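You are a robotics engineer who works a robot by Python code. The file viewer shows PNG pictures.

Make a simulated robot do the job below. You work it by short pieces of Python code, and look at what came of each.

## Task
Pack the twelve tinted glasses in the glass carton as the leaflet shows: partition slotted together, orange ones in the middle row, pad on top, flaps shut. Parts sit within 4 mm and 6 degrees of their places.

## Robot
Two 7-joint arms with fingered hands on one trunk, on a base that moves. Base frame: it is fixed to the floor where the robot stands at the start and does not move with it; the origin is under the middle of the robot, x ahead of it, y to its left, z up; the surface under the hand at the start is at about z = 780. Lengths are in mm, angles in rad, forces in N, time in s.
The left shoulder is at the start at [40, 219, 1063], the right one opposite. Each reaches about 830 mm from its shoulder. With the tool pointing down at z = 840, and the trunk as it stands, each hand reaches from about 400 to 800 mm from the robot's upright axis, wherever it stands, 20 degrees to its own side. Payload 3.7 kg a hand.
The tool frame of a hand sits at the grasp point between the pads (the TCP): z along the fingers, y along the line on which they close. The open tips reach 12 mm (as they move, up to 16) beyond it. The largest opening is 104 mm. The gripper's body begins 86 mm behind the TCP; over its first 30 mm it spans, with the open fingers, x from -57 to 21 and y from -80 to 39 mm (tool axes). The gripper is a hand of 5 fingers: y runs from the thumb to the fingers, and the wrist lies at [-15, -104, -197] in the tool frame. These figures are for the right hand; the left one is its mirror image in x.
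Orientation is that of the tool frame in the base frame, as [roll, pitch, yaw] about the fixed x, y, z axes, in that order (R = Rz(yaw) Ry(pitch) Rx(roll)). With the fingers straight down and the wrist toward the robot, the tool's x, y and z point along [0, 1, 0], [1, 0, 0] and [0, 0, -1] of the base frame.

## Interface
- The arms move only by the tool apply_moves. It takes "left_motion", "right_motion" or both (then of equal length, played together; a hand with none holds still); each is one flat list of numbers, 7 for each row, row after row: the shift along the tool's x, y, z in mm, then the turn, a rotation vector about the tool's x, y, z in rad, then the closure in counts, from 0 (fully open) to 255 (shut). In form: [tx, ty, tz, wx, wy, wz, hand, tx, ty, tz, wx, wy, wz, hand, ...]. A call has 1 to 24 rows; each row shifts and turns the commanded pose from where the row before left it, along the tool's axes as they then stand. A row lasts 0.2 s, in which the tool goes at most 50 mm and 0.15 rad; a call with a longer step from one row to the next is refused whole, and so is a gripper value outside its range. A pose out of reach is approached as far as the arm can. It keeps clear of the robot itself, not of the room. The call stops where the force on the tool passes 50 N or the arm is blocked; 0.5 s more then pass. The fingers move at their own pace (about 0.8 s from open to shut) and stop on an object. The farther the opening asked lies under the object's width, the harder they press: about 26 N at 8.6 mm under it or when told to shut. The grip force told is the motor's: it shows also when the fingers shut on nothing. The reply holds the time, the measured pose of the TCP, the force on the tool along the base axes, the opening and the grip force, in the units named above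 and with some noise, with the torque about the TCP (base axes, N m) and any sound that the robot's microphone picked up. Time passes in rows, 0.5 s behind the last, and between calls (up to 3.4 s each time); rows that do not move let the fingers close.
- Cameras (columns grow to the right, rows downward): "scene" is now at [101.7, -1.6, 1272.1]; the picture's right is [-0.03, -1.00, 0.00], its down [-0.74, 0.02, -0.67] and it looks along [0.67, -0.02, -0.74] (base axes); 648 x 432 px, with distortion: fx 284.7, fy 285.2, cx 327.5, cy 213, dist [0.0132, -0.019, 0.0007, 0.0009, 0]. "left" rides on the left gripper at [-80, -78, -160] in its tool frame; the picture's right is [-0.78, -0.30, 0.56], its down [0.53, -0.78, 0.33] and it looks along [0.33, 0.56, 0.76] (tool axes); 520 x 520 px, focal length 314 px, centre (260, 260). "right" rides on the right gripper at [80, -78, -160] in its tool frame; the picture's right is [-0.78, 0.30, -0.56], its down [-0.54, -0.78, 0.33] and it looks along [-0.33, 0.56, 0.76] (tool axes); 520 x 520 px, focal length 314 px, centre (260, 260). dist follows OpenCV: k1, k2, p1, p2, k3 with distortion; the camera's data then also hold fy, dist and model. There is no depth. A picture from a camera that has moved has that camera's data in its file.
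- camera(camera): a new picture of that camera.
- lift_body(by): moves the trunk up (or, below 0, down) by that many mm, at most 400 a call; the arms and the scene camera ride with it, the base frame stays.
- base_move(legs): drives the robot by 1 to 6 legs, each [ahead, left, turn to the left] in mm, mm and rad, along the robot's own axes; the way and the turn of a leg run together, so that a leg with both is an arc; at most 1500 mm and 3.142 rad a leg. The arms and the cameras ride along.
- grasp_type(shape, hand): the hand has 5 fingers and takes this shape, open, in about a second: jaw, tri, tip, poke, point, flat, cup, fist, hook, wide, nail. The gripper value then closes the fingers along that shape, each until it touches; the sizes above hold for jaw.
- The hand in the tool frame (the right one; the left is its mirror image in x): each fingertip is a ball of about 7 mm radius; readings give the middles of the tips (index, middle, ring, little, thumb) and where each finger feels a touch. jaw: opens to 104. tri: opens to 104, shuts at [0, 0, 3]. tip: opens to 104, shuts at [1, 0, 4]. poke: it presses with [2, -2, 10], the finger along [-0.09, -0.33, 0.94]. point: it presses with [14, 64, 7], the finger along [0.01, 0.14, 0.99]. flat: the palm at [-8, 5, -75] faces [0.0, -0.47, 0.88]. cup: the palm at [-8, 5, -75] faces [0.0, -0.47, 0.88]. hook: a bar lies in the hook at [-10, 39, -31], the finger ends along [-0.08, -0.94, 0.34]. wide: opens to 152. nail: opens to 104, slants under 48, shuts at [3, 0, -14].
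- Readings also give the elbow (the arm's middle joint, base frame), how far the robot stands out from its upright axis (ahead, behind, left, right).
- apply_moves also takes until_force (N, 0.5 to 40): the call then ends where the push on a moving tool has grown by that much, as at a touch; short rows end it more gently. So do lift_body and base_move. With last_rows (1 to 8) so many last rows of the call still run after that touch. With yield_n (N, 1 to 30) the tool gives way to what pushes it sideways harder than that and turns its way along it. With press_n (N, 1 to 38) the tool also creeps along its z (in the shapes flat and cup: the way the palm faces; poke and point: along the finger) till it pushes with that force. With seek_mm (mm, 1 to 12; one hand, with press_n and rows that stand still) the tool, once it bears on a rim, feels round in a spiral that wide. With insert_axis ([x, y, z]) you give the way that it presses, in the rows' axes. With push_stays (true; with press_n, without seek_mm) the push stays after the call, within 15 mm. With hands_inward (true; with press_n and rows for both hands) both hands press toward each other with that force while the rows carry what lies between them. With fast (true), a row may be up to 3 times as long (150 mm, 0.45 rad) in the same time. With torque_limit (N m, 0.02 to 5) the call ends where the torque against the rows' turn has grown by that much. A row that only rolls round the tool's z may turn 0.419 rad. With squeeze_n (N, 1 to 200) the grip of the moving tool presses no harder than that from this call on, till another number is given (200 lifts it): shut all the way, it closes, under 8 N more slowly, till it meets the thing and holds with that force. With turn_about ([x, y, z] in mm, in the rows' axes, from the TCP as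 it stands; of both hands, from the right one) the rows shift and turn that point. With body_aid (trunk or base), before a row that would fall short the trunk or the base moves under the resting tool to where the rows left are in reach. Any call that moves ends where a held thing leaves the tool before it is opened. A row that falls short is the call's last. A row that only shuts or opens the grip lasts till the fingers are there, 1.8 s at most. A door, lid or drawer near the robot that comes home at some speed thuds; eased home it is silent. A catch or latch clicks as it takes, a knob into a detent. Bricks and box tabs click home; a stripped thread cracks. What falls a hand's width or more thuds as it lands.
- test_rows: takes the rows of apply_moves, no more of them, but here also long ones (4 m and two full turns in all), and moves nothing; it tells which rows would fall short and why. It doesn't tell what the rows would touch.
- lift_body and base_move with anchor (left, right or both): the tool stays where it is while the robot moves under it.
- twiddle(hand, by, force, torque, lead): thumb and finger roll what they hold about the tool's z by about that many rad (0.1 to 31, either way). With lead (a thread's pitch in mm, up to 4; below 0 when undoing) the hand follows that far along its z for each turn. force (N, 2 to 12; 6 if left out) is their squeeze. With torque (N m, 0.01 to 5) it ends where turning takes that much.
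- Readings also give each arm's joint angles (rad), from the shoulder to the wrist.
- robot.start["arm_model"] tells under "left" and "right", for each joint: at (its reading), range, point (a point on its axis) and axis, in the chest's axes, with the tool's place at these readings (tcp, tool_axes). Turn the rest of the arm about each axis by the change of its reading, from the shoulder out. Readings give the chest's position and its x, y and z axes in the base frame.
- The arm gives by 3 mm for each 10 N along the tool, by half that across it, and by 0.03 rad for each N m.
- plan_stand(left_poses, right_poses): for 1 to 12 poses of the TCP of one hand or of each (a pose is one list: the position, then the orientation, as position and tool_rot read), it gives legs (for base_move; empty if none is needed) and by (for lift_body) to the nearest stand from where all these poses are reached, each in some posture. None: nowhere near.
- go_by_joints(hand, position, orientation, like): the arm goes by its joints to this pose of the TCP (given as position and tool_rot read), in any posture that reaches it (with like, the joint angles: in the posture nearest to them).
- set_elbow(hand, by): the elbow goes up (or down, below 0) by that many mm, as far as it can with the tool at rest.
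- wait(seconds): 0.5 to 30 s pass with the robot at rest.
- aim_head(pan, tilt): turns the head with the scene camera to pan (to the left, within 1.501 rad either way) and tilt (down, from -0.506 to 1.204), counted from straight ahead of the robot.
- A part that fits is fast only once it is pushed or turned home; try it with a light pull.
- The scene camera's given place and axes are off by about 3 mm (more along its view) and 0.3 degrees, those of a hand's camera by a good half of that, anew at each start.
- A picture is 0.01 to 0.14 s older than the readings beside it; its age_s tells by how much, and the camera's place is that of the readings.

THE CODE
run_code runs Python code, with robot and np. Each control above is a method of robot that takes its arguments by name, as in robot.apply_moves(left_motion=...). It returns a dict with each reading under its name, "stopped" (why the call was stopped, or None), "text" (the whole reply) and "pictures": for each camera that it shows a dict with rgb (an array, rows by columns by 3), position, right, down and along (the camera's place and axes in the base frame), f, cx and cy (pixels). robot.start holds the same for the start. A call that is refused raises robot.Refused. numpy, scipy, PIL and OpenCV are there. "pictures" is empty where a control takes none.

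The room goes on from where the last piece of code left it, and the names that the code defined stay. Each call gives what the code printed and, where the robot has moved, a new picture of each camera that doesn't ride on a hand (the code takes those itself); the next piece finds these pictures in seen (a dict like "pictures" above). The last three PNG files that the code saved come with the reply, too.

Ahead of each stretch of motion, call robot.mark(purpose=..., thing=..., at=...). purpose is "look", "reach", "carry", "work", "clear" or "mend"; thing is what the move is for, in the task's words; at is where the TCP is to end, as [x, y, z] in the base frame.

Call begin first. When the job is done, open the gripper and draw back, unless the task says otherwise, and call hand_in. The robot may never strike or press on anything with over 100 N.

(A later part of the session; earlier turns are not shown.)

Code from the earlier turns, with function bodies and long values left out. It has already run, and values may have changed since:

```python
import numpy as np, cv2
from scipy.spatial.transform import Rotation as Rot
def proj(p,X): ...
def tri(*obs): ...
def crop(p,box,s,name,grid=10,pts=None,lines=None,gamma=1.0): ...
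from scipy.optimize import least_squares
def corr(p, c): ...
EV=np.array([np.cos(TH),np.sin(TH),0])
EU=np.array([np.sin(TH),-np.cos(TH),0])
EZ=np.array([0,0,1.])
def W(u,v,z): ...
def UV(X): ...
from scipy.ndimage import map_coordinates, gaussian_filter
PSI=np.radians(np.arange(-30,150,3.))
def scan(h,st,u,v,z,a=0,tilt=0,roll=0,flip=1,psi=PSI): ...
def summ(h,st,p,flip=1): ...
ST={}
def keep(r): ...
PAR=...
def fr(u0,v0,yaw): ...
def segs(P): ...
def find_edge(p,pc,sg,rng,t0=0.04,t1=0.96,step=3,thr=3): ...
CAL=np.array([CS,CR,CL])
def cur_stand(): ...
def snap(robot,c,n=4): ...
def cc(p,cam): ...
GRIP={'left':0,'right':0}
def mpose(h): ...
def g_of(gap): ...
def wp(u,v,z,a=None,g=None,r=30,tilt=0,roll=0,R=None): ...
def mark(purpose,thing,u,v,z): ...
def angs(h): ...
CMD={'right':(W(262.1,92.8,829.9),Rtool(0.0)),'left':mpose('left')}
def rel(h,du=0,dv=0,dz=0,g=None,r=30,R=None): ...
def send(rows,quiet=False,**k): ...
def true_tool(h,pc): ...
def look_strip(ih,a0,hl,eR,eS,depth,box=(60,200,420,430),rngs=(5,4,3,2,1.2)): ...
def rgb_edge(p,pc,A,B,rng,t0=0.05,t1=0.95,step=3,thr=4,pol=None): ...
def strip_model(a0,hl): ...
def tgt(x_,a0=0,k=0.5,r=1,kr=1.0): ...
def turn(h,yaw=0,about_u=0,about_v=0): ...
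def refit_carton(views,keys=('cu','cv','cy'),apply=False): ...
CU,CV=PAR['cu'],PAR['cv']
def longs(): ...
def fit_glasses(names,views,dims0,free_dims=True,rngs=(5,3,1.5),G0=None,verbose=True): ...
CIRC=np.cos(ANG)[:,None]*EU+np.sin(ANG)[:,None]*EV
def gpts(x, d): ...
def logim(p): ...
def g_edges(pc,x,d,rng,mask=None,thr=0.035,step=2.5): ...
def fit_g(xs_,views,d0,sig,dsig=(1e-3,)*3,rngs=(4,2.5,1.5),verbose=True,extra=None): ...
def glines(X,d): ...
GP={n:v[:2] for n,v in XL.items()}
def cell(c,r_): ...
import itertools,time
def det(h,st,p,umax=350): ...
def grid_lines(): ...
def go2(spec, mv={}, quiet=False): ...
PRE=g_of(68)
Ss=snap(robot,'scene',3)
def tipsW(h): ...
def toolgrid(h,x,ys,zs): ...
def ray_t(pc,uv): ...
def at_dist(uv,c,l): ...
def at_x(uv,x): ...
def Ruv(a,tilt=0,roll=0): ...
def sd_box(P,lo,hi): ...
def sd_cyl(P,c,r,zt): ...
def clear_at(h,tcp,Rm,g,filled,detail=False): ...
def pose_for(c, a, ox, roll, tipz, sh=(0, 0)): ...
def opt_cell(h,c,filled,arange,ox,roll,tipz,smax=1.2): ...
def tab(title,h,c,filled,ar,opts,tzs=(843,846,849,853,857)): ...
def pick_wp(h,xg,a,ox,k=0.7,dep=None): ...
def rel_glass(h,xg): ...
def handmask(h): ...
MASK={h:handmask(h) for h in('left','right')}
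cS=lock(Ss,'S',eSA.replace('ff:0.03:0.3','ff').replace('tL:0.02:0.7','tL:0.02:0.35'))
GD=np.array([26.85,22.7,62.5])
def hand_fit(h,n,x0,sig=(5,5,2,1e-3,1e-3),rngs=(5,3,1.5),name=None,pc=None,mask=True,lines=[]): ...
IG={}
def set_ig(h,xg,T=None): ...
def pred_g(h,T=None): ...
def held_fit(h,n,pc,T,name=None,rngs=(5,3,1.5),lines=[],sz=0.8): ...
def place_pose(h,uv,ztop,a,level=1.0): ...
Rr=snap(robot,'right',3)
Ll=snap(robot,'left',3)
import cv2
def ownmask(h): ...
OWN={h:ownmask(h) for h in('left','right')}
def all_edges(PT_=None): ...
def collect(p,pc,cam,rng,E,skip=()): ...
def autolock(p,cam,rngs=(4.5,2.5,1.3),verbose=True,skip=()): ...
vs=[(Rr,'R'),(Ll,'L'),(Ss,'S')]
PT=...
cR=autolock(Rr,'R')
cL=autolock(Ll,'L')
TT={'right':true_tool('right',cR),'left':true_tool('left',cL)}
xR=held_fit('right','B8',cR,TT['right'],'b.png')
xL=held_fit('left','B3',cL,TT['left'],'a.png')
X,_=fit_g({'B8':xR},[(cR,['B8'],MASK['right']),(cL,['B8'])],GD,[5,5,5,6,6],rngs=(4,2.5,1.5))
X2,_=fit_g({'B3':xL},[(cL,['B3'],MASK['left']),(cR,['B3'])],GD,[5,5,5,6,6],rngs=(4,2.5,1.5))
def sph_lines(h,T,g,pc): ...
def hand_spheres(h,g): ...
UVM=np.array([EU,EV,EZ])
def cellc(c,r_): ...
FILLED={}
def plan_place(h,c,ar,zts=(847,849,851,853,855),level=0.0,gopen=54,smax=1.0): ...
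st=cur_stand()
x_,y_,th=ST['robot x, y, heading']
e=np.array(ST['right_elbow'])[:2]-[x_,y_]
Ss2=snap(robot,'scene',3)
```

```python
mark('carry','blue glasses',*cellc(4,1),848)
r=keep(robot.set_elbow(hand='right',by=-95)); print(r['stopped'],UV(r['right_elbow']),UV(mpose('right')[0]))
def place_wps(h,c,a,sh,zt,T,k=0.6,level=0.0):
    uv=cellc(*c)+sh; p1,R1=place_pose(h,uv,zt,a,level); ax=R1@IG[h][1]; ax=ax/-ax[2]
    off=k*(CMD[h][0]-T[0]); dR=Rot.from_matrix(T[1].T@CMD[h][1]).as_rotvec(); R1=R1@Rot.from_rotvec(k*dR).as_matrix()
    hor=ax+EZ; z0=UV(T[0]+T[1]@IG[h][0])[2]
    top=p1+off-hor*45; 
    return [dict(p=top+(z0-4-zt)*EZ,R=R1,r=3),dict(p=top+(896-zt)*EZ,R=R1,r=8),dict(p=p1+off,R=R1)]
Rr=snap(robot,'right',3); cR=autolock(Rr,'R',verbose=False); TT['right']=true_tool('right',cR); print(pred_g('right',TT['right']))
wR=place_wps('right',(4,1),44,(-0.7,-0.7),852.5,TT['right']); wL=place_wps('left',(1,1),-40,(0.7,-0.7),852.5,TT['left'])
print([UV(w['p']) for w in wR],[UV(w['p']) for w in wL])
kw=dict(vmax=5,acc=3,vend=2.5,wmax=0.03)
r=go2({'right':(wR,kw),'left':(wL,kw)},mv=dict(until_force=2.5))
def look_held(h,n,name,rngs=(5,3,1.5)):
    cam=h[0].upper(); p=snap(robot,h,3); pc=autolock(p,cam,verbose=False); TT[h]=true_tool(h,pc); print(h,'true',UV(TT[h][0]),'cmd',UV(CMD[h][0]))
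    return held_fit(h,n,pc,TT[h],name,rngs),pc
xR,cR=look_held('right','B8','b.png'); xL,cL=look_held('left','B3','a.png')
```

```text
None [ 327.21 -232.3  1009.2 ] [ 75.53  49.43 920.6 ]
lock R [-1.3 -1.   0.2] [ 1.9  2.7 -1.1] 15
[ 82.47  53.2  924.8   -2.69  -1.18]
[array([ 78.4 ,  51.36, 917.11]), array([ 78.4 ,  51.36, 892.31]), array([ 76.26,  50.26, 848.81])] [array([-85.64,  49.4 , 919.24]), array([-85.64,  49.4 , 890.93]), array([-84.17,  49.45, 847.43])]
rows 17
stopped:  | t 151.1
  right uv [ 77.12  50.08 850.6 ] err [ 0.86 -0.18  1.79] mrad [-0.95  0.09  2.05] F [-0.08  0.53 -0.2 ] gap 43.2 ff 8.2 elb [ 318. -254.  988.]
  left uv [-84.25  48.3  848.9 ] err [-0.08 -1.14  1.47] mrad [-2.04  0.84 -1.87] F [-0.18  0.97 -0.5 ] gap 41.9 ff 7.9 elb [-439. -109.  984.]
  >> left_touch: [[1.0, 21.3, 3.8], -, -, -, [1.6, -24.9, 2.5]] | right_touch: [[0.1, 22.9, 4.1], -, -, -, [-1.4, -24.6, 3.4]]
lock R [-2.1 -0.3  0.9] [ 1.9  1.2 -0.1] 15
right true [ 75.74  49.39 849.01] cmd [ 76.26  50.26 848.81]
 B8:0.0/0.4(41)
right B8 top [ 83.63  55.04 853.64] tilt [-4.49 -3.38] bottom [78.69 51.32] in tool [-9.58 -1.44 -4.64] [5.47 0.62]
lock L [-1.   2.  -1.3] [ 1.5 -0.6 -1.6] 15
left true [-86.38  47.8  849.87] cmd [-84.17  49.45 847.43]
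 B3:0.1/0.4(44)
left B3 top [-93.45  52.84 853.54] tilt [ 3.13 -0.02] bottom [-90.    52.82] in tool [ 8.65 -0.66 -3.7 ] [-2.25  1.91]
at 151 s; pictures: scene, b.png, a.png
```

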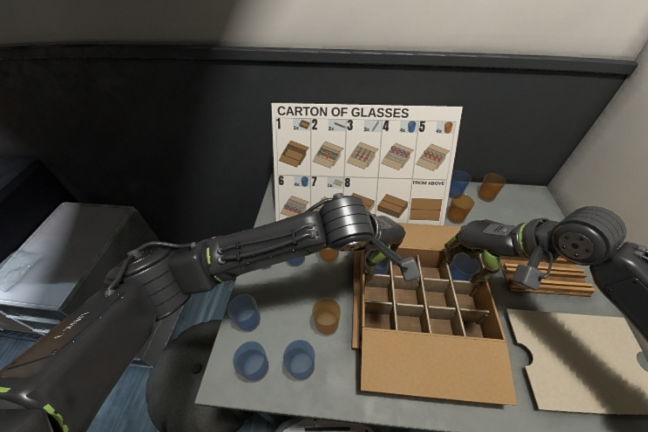

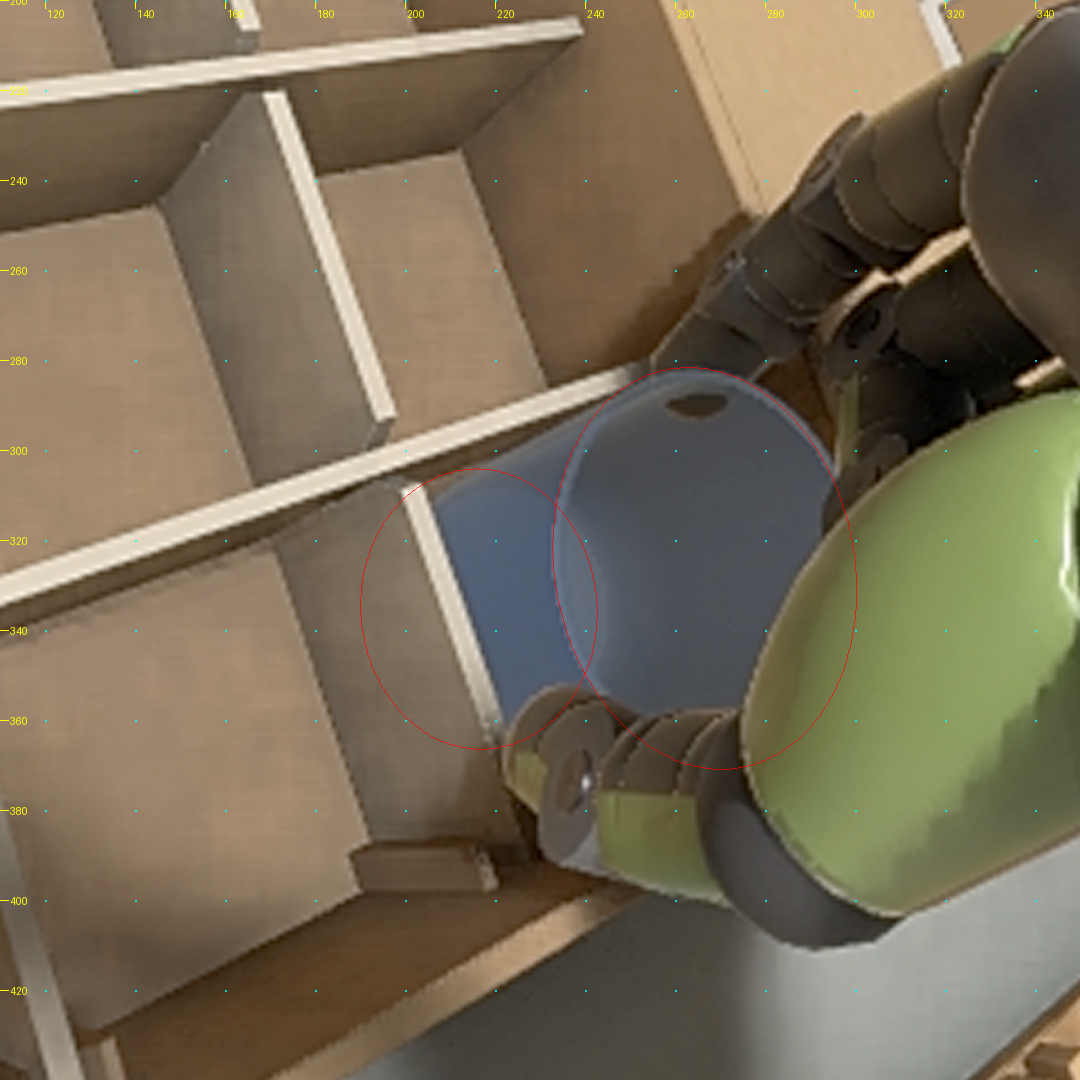

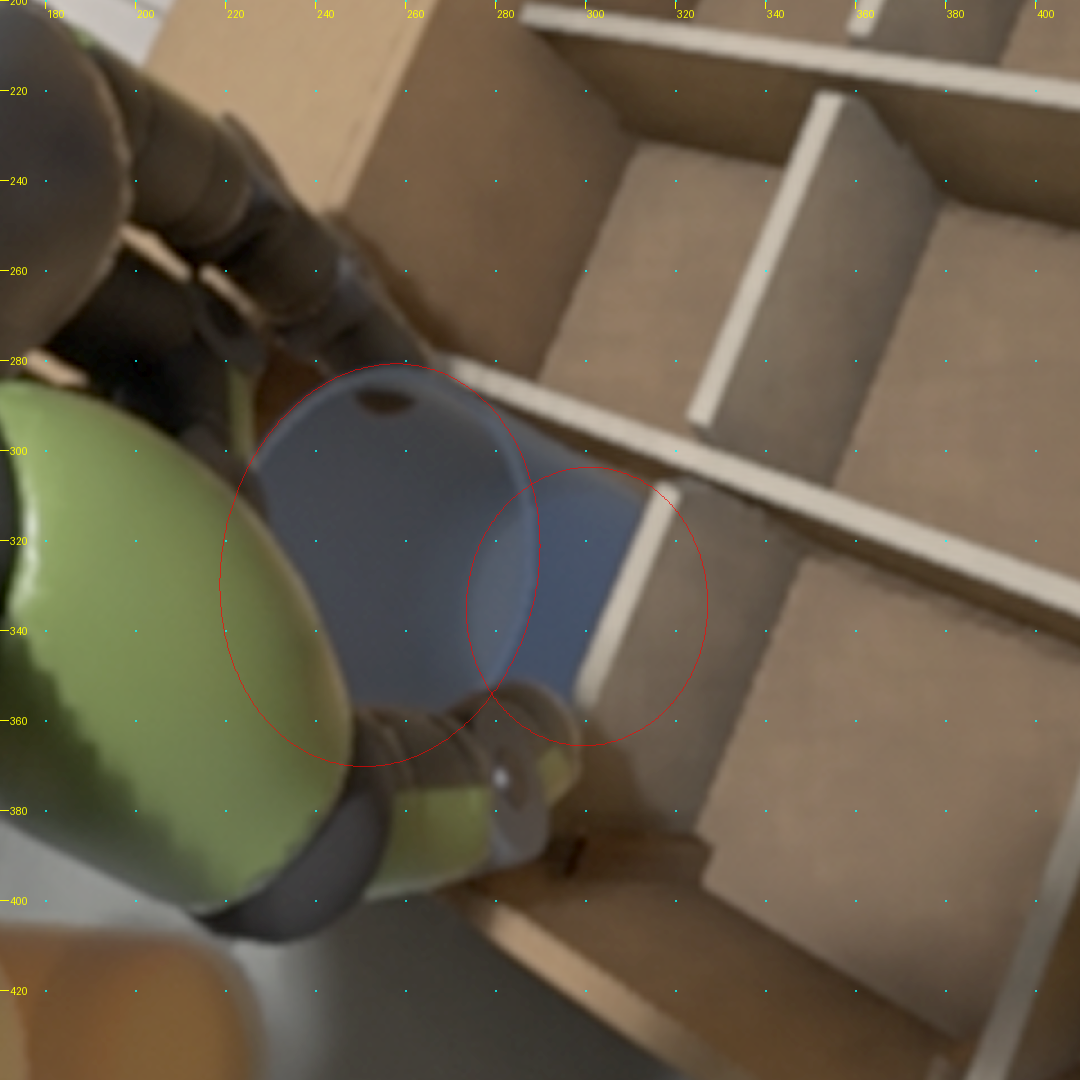

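```python
print('board edge',UV(tri((cS,(463,107.5)),(cL if False else autolock(Ll,'L',verbose=False),(36.5,30.5))))[:3] if False else '')
REL=g_of(55)
mark('clear','blue glasses',*cellc(4,1),890)
r=go2({'right':([rel('right',dz=-2)],dict(vmax=3,acc=3)),'left':([rel('left',dz=-2,du=0.5)],dict(vmax=3,acc=3))},mv=dict(until_force=2.5),quiet=True); print(r['stopped'])
r=send({h:[0,0,0,0,0,0,REL] for h in('right','left')})
for h,n,c in(('right','B8',(4,1)),('left','B3',(1,1))):
    pc=autolock(snap(robot,h,3),h[0].upper(),verbose=False)
    X,_=fit_g({n:np.r_[cellc(*c),847,0,0]},[(pc,[n],MASK[h])],GD,[3,3,1,0.5,0.5],rngs=(4,2.5,1.5)); print(X,cellc(*c)); FILLED[c]=X[n][:2]
    crop(pc,(110,200,350,440) if h=='right' else (170,200,410,440),4.5,'b.png' if h=='right' else 'a.png',lines=glines(X,GD),gamma=0.7,grid=20)
```

```text
board edge 
rows 1
None
stopped:  | t 153.0
  right uv [ 77.75  50.13 848.1 ] err [ 1.49 -0.12  1.29] mrad [ 0.44 -1.34  2.05] F [ 0.1  -0.44  0.6 ] gap 55.5 ff 0.1 elb [ 320. -252.  984.]
  left uv [-84.1   47.65 846.9 ] err [-0.43 -1.8   1.47] mrad [-2.04  0.84 -1.87] F [-1.47 -0.57 -0.3 ] gap 54.7 ff 0.1 elb [-439. -114.  980.]
  >> left_mean force: [-0.33, 0.03, -0.2] | left_touch: [[3.2, 45.5, -6.7], -, -, -, -] | right_mean force: [-0.13, -0.05, -0.08] | right_touch: [[-1.8, 45.2, -5.7], -, -, -, -]
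lock R [-3.1 -0.4 -0.6] [3.5 0.5 0.1] 14
 B8:-0.0/0.5(34)
{'B8': array([ 81.92,  55.14, 847.29,  -0.25,  -0.05])} [83.94 55.08]
lock L [ 0.6  2.6 -0.7] [ 2.9  1.1 -0.3] 14
 B3:-0.4/0.5(31)
{'B3': array([-92.26,  55.98, 847.75,  -0.08,  -0.12])} [-93.39  54.74]
at 153 s; pictures: scene, b.png, a.png
```

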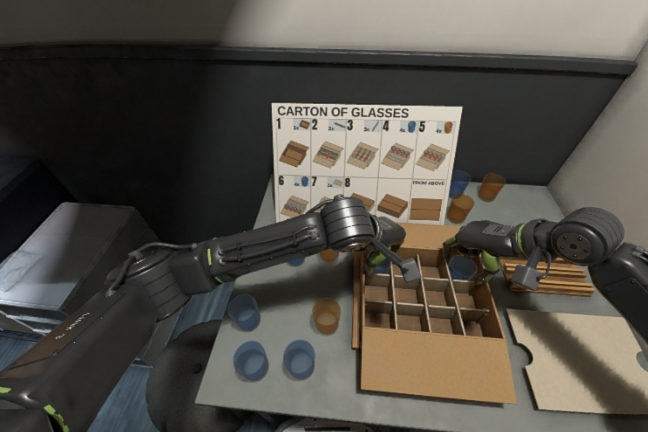

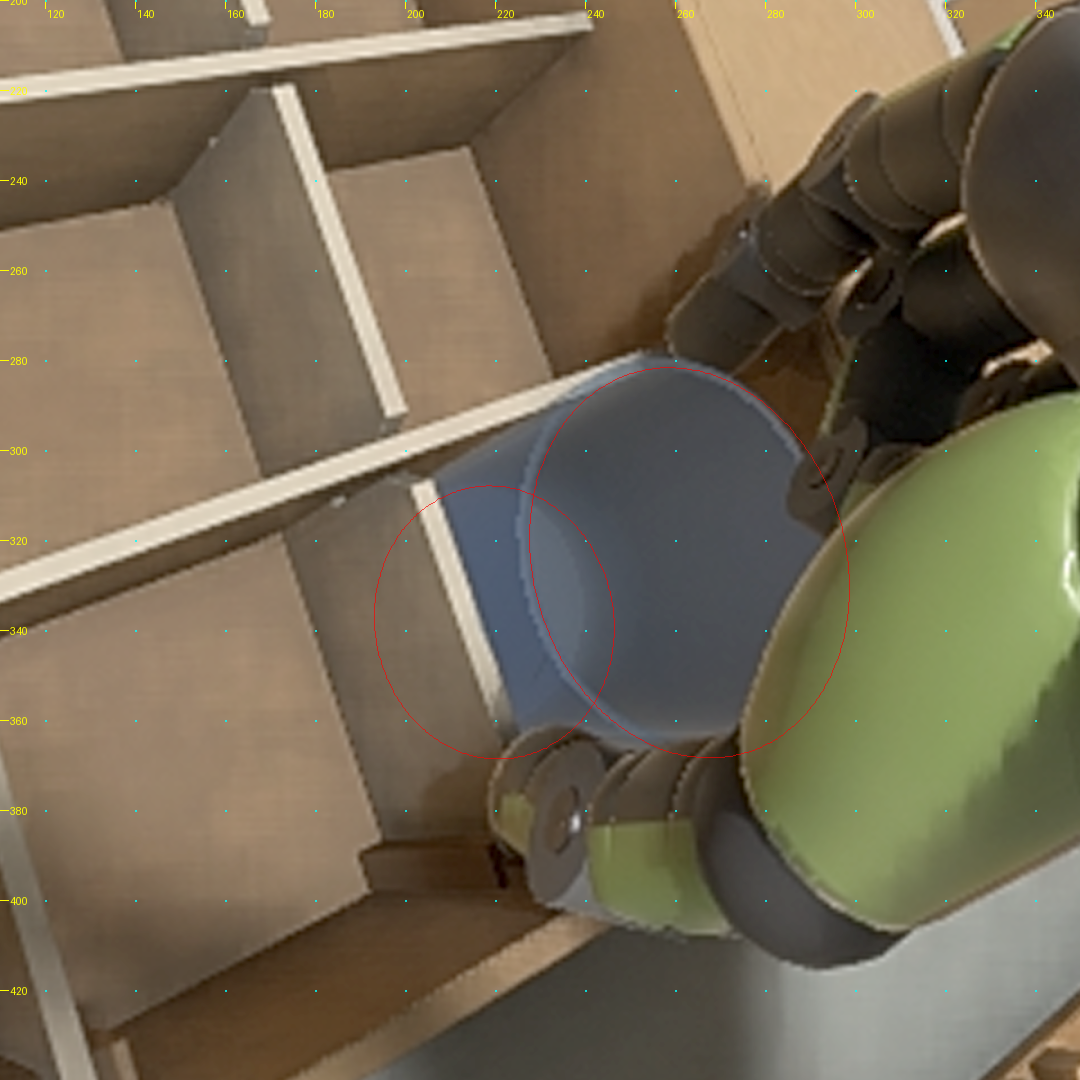

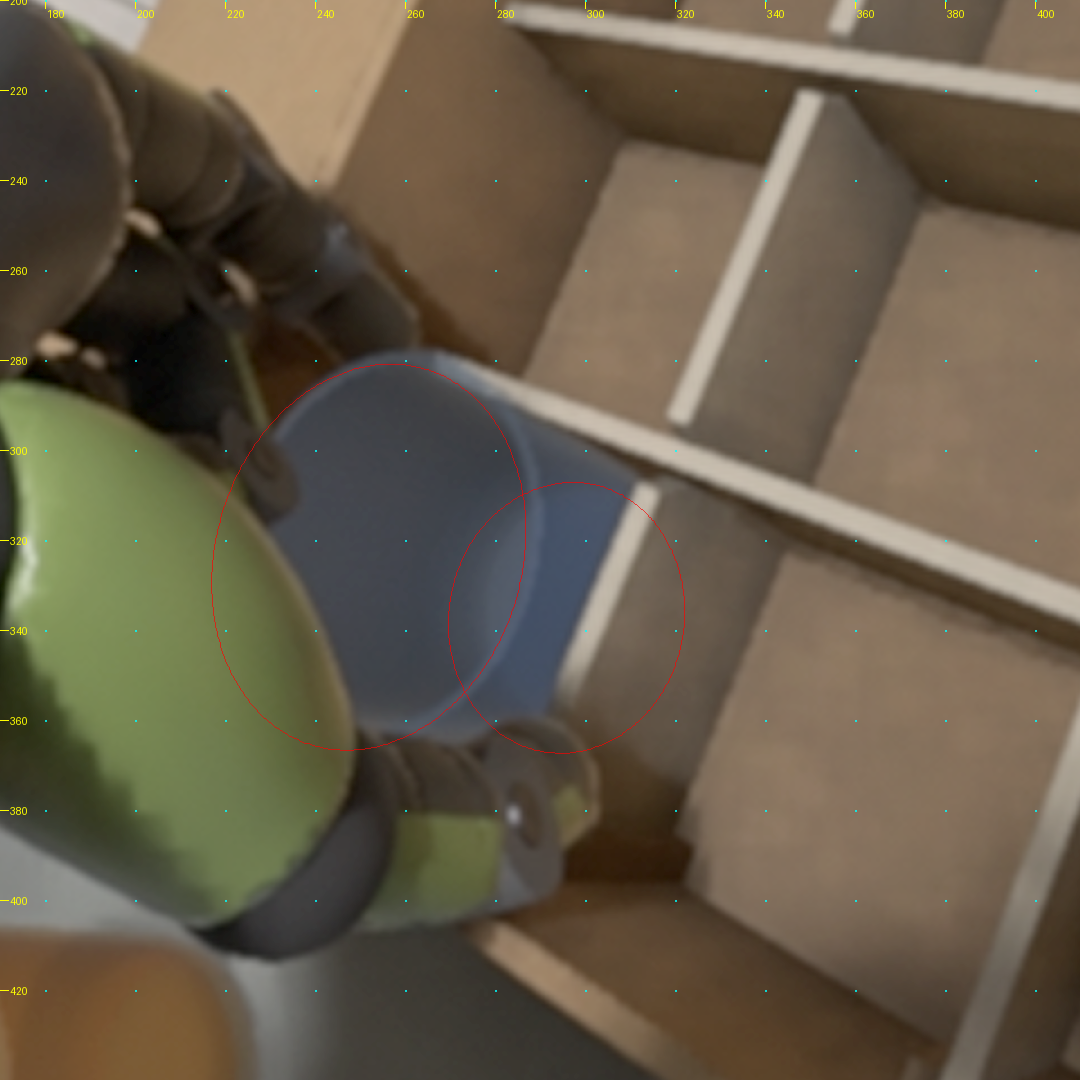

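```python
mark('reach','blue glasses',*GP['B7'],878)
r=go2({'right':([rel('right',dv=-1,dz=25,r=8),rel('right',dv=5,du=8,dz=65,g=PRE,r=35),wp(160,190,925,a=22,g=PRE,r=70),wp(GP['B7'][0]+2,GP['B7'][1]-3,905,a=20,g=PRE,r=20),wp(*GP['B7'],878,a=20,g=PRE)],dict(acc=10)),
       'left':([rel('left',dv=-1,dz=25,r=8),rel('left',du=-8,dz=62,g=PRE,r=35),wp(*GP['B2'],908,a=-30,g=PRE,r=25),wp(*GP['B2'],876,a=-30,g=PRE)],dict(acc=10,vmax=32))})
Ss=snap(robot,'scene',4); cS=autolock(Ss,'S',verbose=False)
X,_=fit_g({n:np.r_[cellc(*c),847,0,0] for n,c in(('B8',(4,1)),('B3',(1,1)))},[(cS,['B8','B3'])],GD,[3,3,0.5,0.5,0.5],rngs=(4,2.5,1.5)); print(X)
crop(cS,(350,230,500,300),9,'c.png',lines=glines(X,GD),gamma=0.7,grid=20)
xR,cR=hand_fit('right','B7',np.r_[GP['B7'],843,0,0],sig=(5,5,1,1e-3,1e-3),name='b.png'); xL,cL=hand_fit('left','B2',np.r_[GP['B2'],843,0,0],sig=(5,5,1,1e-3,1e-3),name='a.png')
```

```text
rows 13
stopped:  | t 156.0
  right uv [135.85 344.4  876.8 ] err [-0.65 -0.6  -1.2 ] mrad [-5.    0.31  0.52] F [ 0.34  0.12 -0.7 ] gap 67.4 ff 0.0 elb [ 170.  -43. 1051.]
  left uv [-278.     81.76  877.9 ] err [ 0.32 -1.94  1.9 ] mrad [ 2.97 -4.03 -3.81] F [-0.15  0.24  0.3 ] gap 66.4 ff 0.0 elb [-577. -169. 1005.]
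lock S [-0.2  0.5 -0.9] [-0.4  0.5  0.4] 20
 B8:0.1/0.4(66) B3:0.0/0.4(71)
{'B8': array([ 81.62,  53.34, 846.92,  -0.07,   0.05]), 'B3': array([-92.42,  51.66, 846.96,   0.12,  -0.05])}
 B7:0.0/0.1(82)
right B7 [137.58 341.25 842.56   0.     0.  ] in tool [-0.61 -3.39 34.25]
 B2:-0.0/0.2(97)
left B2 [-277.26   82.18  842.59   -0.     -0.  ] in tool [-0.35  0.57 35.32]
at 156 s; pictures: scene, c.png, b.png, a.png
```

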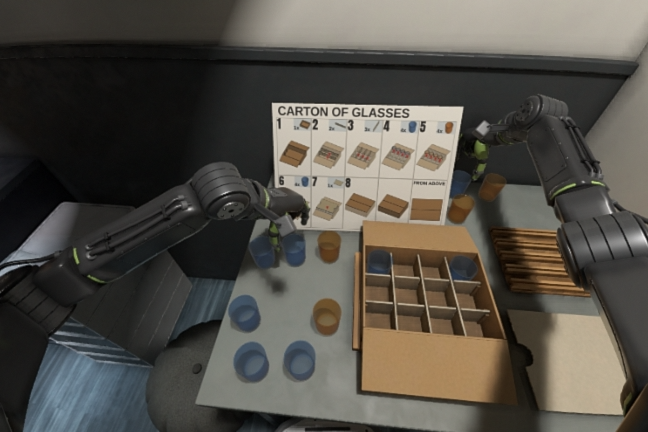

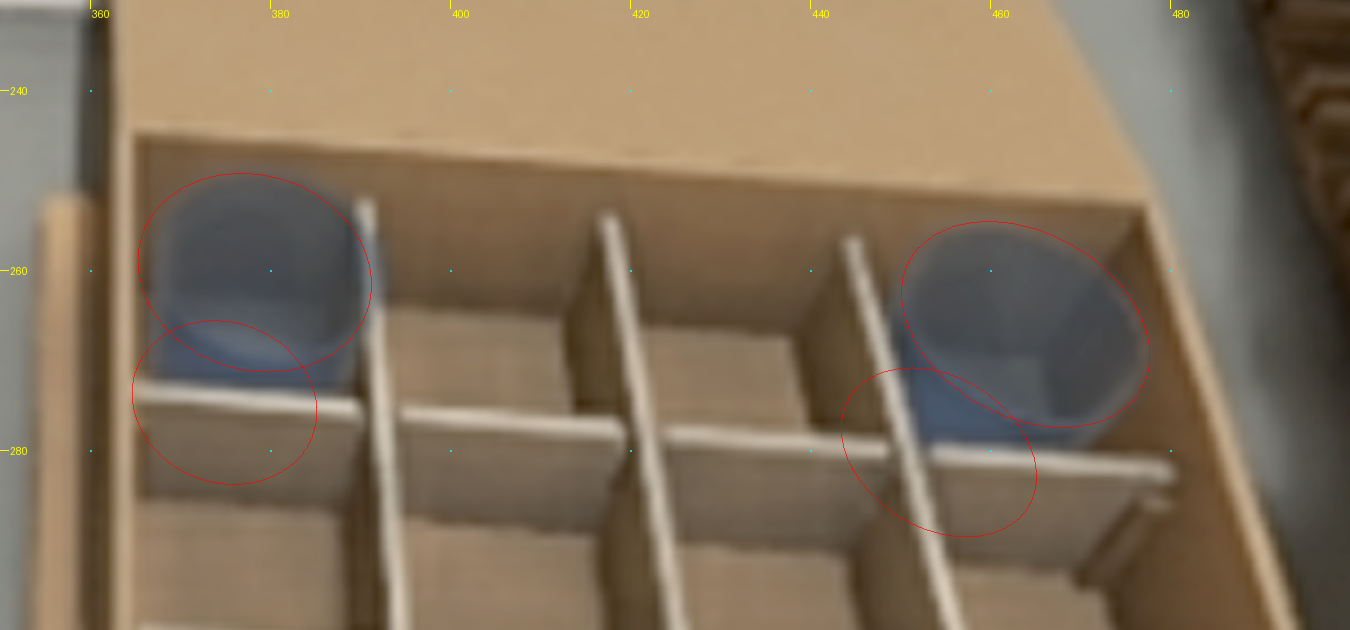

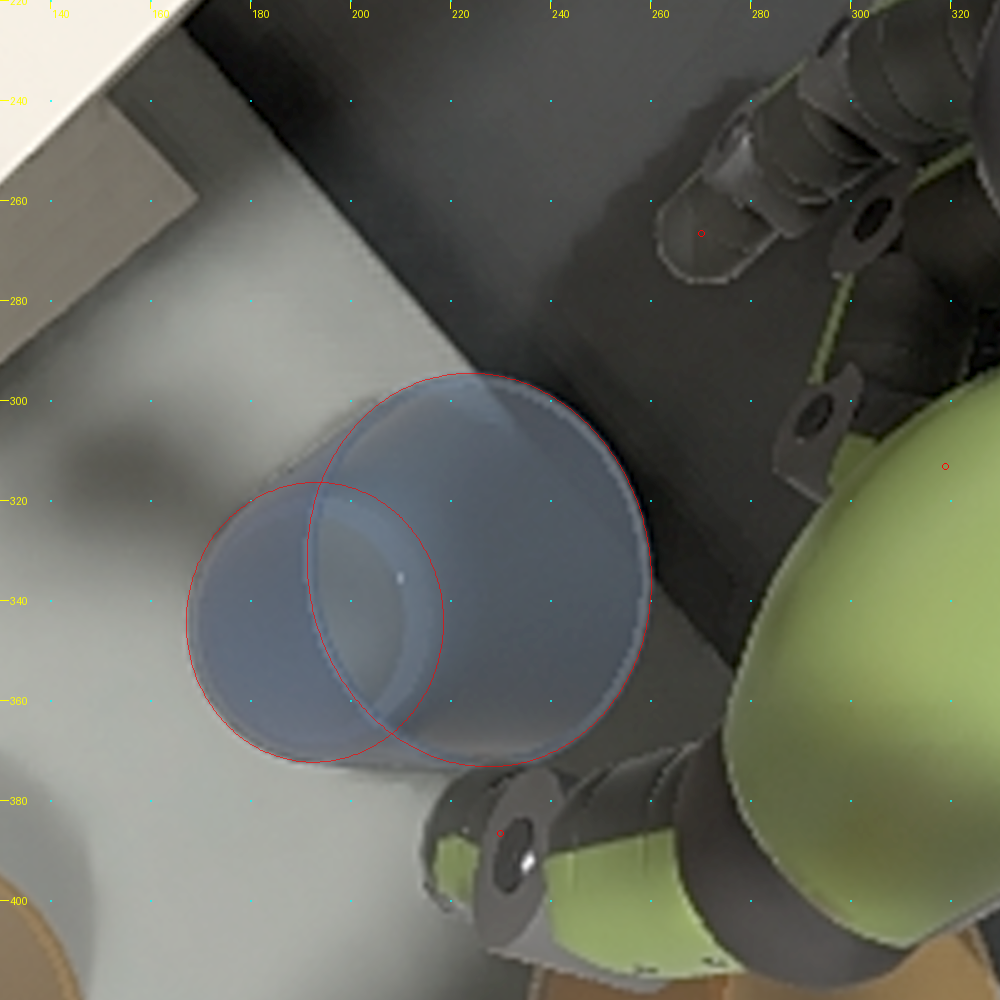

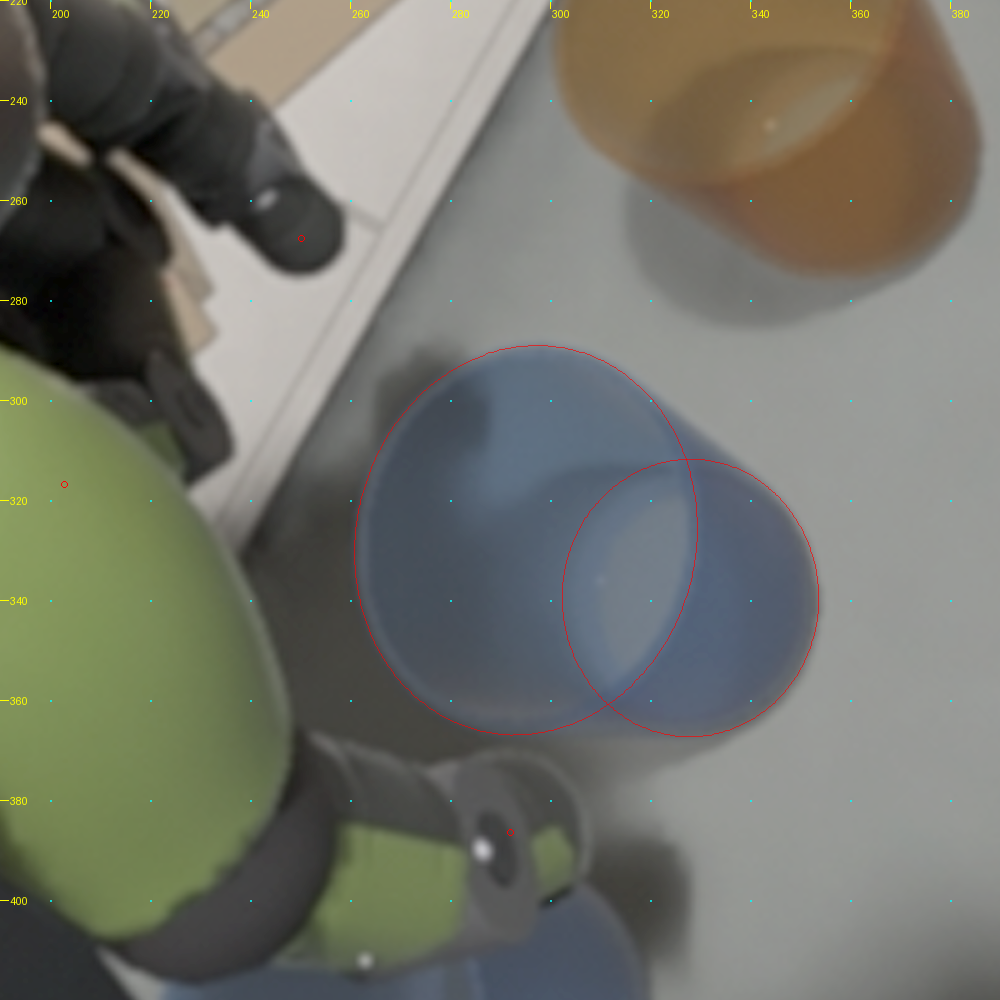

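```python
DEPG=5.3
def pick(spec):
    # spec: hand -> (name, fit, a, ox)
    T_={h:pick_wp(h,np.r_[s[1][:2],843],s[2],s[3]) for h,s in spec.items()}
    h0=list(spec)[0]; mark('reach',{'B':'blue','O':'orange'}[spec[h0][0][0]]+' glass',*UV(T_[h0][2]))
    r=go2({h:([dict(p=t[0]+18*EZ,R=t[1],r=8),dict(p=t[0],R=t[1])],dict(vmax=14,acc=8)) for h,t in T_.items()},mv=dict(until_force=3))
    if r['stopped']: return False
    rows={}
    for h,s in spec.items():
        x,pc=hand_fit(h,s[0],np.r_[s[1][:2],843,0,0],sig=(5,5,0.7,1e-3,1e-3)); d=rel_glass(h,x); e=d-np.array([-s[3],-0.5,3.5-DEPG])
        if np.abs(e).max()>6: print('too far off',e); return False
        e=np.where(np.abs(e)>np.array([1.6,2.5,1.6]),0.7*e,0); print('  trim',e); rows[h]=e
    rows={h:([*e,0,0,0,float(GRIP[h])] if any(np.abs(v).max()>0 for v in rows.values()) else [])+[0,0,0,0,0,0,255.] for h,e in rows.items()}
    mark('work',{'B':'blue','O':'orange'}[spec[h0][0][0]]+' glass',*UV(T_[h0][2]))
    r=send({h:[float(a) for a in v] for h,v in rows.items()},squeeze_n=8)
    for h,s in spec.items():
        x,pc=hand_fit(h,s[0],np.r_[s[1][:2],843,0,0],sig=(5,5,0.7,1e-3,1e-3)); set_ig(h,x)
        held_fit(h,s[0],pc,mpose(h),'b.png' if h=='right' else 'a.png'); IG[h]=(IG[h][0],IG[h][1]*0.3+np.array([0,0,0.7]))
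    return True
ok=pick({'right':('B7',xR,20,2.0),'left':('B2',xL,-30,-2.5)})
```

```text
rows 4
stopped:  | t 158.0
  right uv [134.39 340.02 841.1 ] err [-1.76 -0.96 -0.94] mrad [-3.12  0.99  0.52] F [-0.44  0.31  0.5 ] gap 67.4 ff 0.0 elb [ 166.  -51. 1034.]
  left uv [-275.6    82.72  840.9 ] err [-0.28  0.44  1.03] mrad [ 1.24 -3.03 -3.81] F [-0.03  0.32 -0.7 ] gap 66.4 ff 0.0 elb [-573. -177.  990.]
 B7:-0.1/0.3(71)
right B7 [138.51 341.12 843.83   0.    -0.  ] in tool [-4.24 -0.39 -2.73]
  trim [-1.57  0.    0.  ]
 B2:-0.0/0.2(78)
left B2 [-276.76   83.26  842.57   -0.      0.  ] in tool [ 1.26 -0.11 -1.67]
  trim [0. 0. 0.]
stopped:  | t 159.8
  right uv [137.35 342.09 843.  ] err [-0.27  0.57  0.96] mrad [-3.38 -1.23  1.52] F [0.41 0.   0.6 ] gap 43.2 ff 8.0 elb [ 165.  -44. 1037.]
  left uv [-275.7    82.75  841.  ] err [-0.38  0.46  1.13] mrad [ 2.97 -4.03 -3.81] F [ 0.4  -1.33  0.3 ] gap 45.1 ff 7.7 elb [-573. -177.  990.]
  >> left_touch: [[0.0, 23.9, 3.0], -, -, -, [0.6, -25.8, 2.6]] | right_touch: [[-0.3, 24.5, 4.1], -, -, -, [0.2, -26.8, 3.0]]
 B7:-0.0/0.2(78)
right B7 [139.14 341.68 842.98   0.     0.  ] in tool [-1.54 -0.99  0.03]
 B7:0.0/0.3(78)
right B7 top [139.1  341.69 842.95] tilt [0.07 0.03] bottom [139.18 341.72] in tool [-1.51 -0.97  0.05] [-0.07  0.21]
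 B2:-0.1/0.3(67)
left B2 [-276.25   83.5   843.13   -0.     -0.  ] in tool [ 0.85  0.39 -2.13]
 B2:0.0/0.3(70)
left B2 top [-276.12   83.06  843.6 ] tilt [-0.42  0.08] bottom [-276.59   83.14] in tool [ 0.51  0.07 -2.6 ] [ 0.52 -0.41]
at 160 s; pictures: scene, b.png, a.png
```

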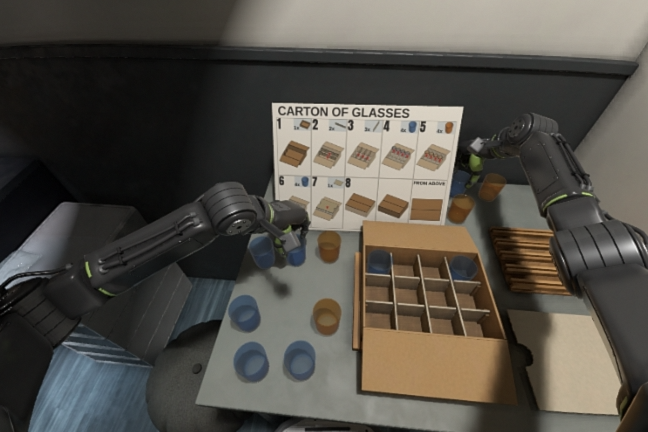

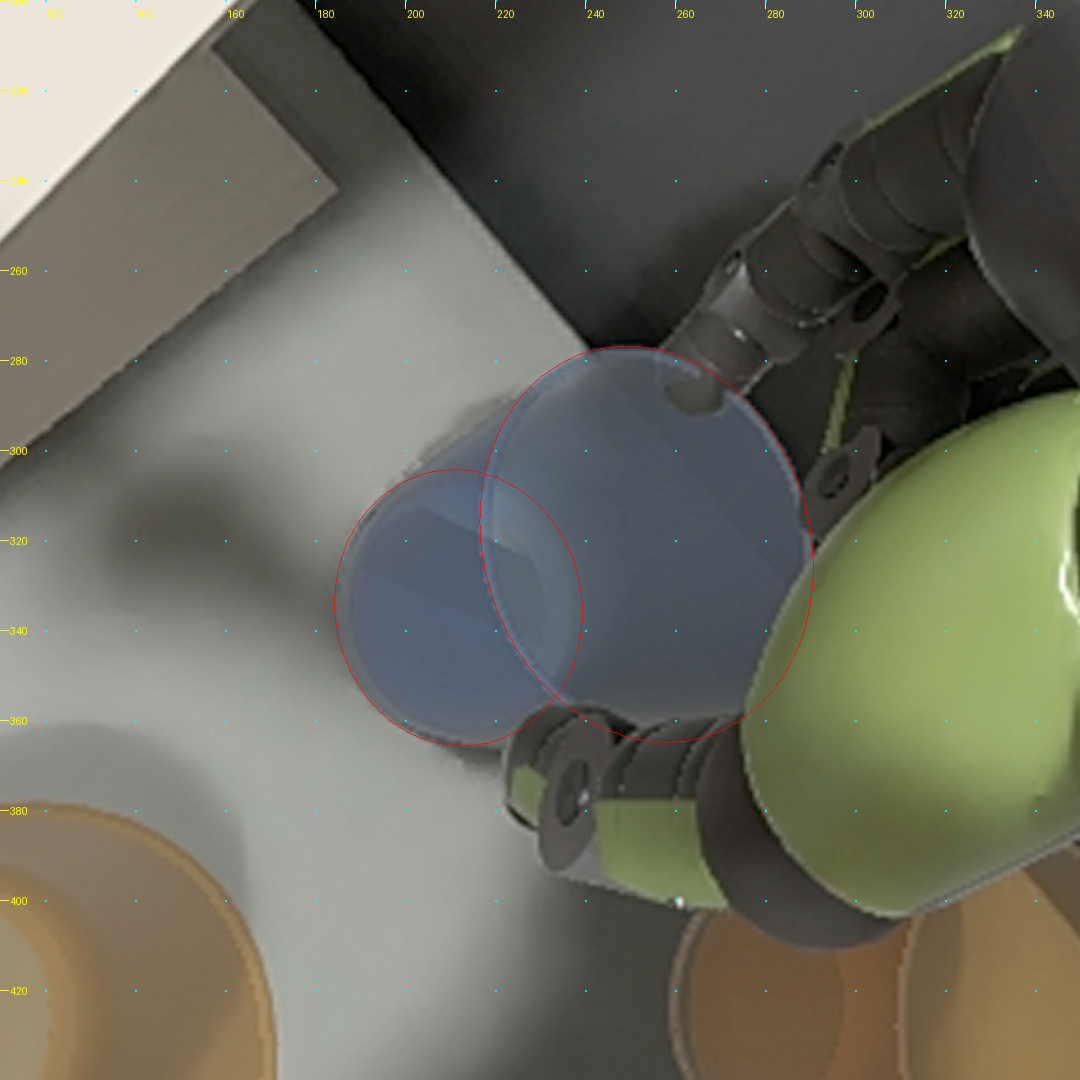

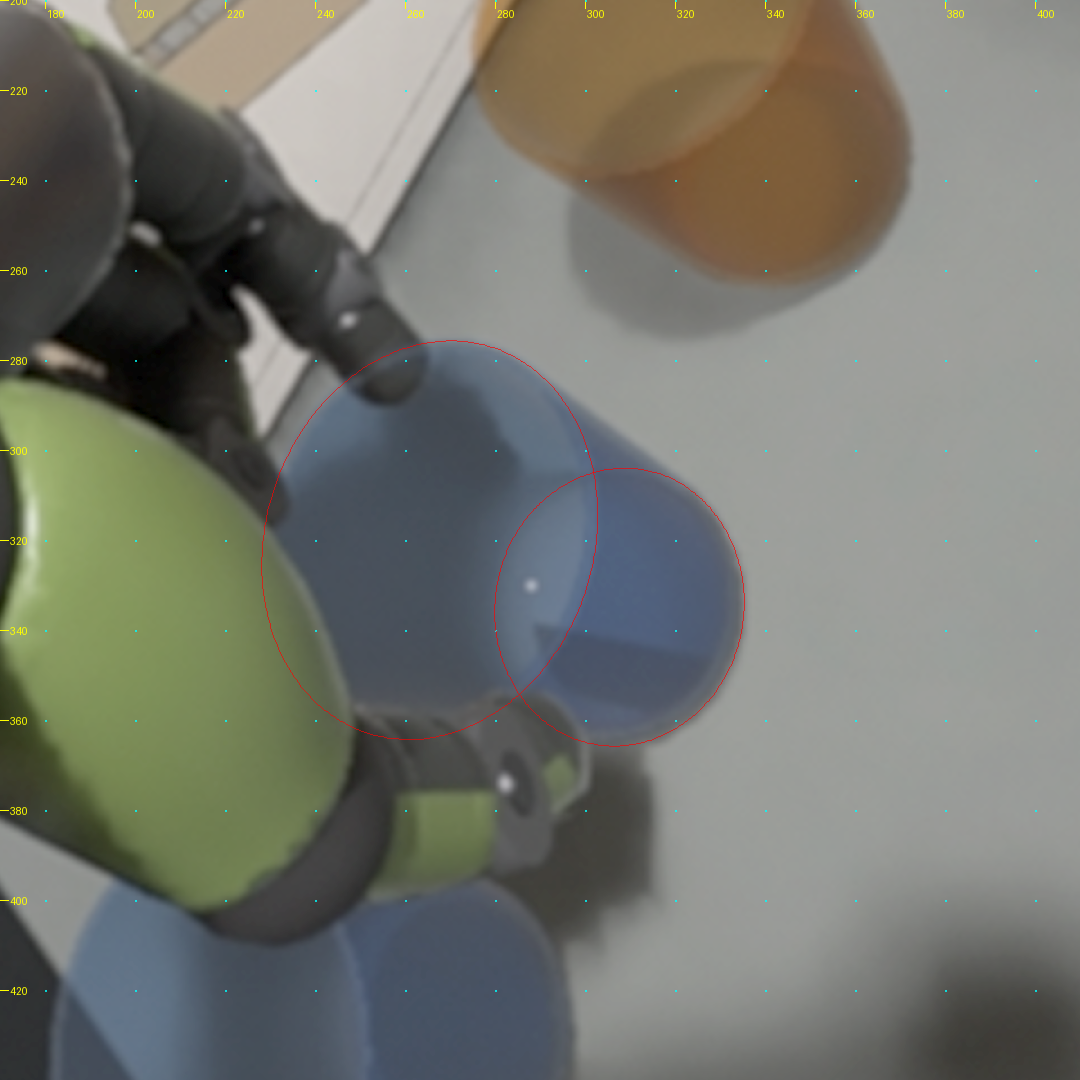

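```python
FILLED[(4,1)]=np.array([81.6,53.4]); FILLED[(1,1)]=np.array([-91.3,53.2])
oL=plan_place('left',(2,1),range(-70,-44,2),zts=(847,849,851))
pL=place_pose('left',cellc(2,1),924,-56,0)
mark('carry','blue glasses',*UV(pL[0]))
kw=dict(vmax=34,wmax=0.10,acc=9)
r=go2({'right':([rel('right',dz=60,r=35),wp(160,300,930,a=20,r=50),wp(160,200,938,a=22,r=50),wp(125,95,938,a=45)],kw),
       'left':([rel('left',dz=98,r=42),dict(p=pL[0]+20*EZ,R=pL[1],r=18),dict(p=pL[0],R=pL[1])],kw)})
xL,cL=look_held('left','B2','a.png')
def rim_fit(pc,uv,z=847,rng=4,mask=None,zs=(0,)):
    LG=logim(pc)
    if 'gm' not in pc: pc['gx']=[np.gradient(C) for C in LG]; pc['gm']=1
    best_=[]
    def score(u,v,z):
        s=0
        c=W(u,v,z); q0=proj(pc,c+25.9*CIRC); q1=proj(pc,c+28.3*CIRC); q2=proj(pc,c+23.3*CIRC)
        ok=(q1.min(1)>1)&(q1[:,0]<LG[0].shape[1]-2)&(q1[:,1]<LG[0].shape[0]-2)
        if mask is not None: ok[ok]=mask[q0[ok,1].astype(int),q0[ok,0].astype(int)]==0
        if ok.sum()<10: return 0
        f=lambda q: np.array([map_coordinates(C,[q[ok,1],q[ok,0]],order=1) for C in LG]).mean(0)
        a,b,c_=f(q0),f(q1),f(q2)
        return np.mean(np.tanh((a-(b+c_)/2)/0.15))
    for dz in zs:
        b=max(((score(uv[0]+du,uv[1]+dv,z+dz),du,dv) for du in np.arange(-rng,rng+.1,1) for dv in np.arange(-rng,rng+.1,1)))
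        b=max(((score(uv[0]+b[1]+du,uv[1]+b[2]+dv,z+dz),b[1]+du,b[2]+dv) for du in np.arange(-1,1.1,.25) for dv in np.arange(-1,1.1,.25)))
        best_.append((round(b[0],3),uv[0]+b[1],uv[1]+b[2],z+dz))
    return best_
def nominal(c,r_): return UV(fr(PAR['cu'],PAR['cv'],PAR['cy'])((c-2.5)*59.3,(2-r_)*59.2,0))[:2]
b=rim_fit(cL,cellc(4,1),zs=(-1.5,0,1.5)); print(b,nominal(4,1))
crop(cL,(230,100,420,280),6,'b.png',lines=[W(b[1][1],b[1][2],847)+26.85*np.r_[CIRC,CIRC[:1]]],gamma=0.7,grid=20)
```

```text
left (2, 1) 847 0.0 -50 (1.0, 0) {'wall': [0.1, 41.0], 'part': [0.5, 0.2], 'nb': [49.1, 2.7]} {'wall': [-1.1, 43.9], 'part': [-1.2, -1.2], 'nb': [53.1, 1.8]}
left (2, 1) 849 1.4 -50 (1.0, -1.0) {'wall': [1.6, 42.0], 'part': [2.1, 1.9], 'nb': [48.9, 3.7]} {'wall': [0.1, 44.9], 'part': [0.8, 0.7], 'nb': [52.8, 2.7]}
left (2, 1) 851 2.7 -52 (1.0, -1.0) {'wall': [3.1, 41.2], 'part': [3.5, 3.4], 'nb': [49.3, 3.0]} {'wall': [1.4, 43.9], 'part': [2.6, 2.6], 'nb': [53.0, 1.9]}
rows 14
stopped:  | t 163.1
  right uv [125.03  96.68 939.1 ] err [0.03 1.68 1.1 ] mrad [-3.95  3.12 -1.81] F [-0.34  0.29 -0.5 ] gap 43.2 ff 8.1 elb [ 320. -209. 1015.]
  left uv [-34.64  52.74 923.5 ] err [-0.53 -1.65  2.1 ] mrad [ 0.35 -4.1  -1.03] F [-0.43 -0.51 -0.3 ] gap 45.1 ff 8.2 elb [-400.  -78. 1028.]
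  >> left_touch: [[0.0, 23.4, 3.5], -, -, -, [-1.3, -26.5, 1.9]] | right_touch: [[0.1, 24.3, 4.3], -, -, -, [-0.6, -27.2, 3.5]]
lock L [ 1.9  1.  -1.9] [-0.9  1.2  1.1] 16
left true [-35.91  49.87 923.39] cmd [-34.11  54.39 921.4 ]
 B2:-0.1/0.2(65)
left B2 top [-36.99  50.96 926.8 ] tilt [0.58 1.56] bottom [-36.35  52.67] in tool [ 1.49 -0.28 -3.42] [1.08 1.24]
[(np.float64(0.621), np.float64(82.44304197716235), np.float64(54.0842322188606), 845.5), (np.float64(0.612), np.float64(81.44304197716235), np.float64(53.3342322188606), 847), (np.float64(0.594), np.float64(80.69304197716235), np.float64(52.5842322188606), 848.5)] [84.55 55.03]
at 163 s; pictures: scene, a.png, b.png
```

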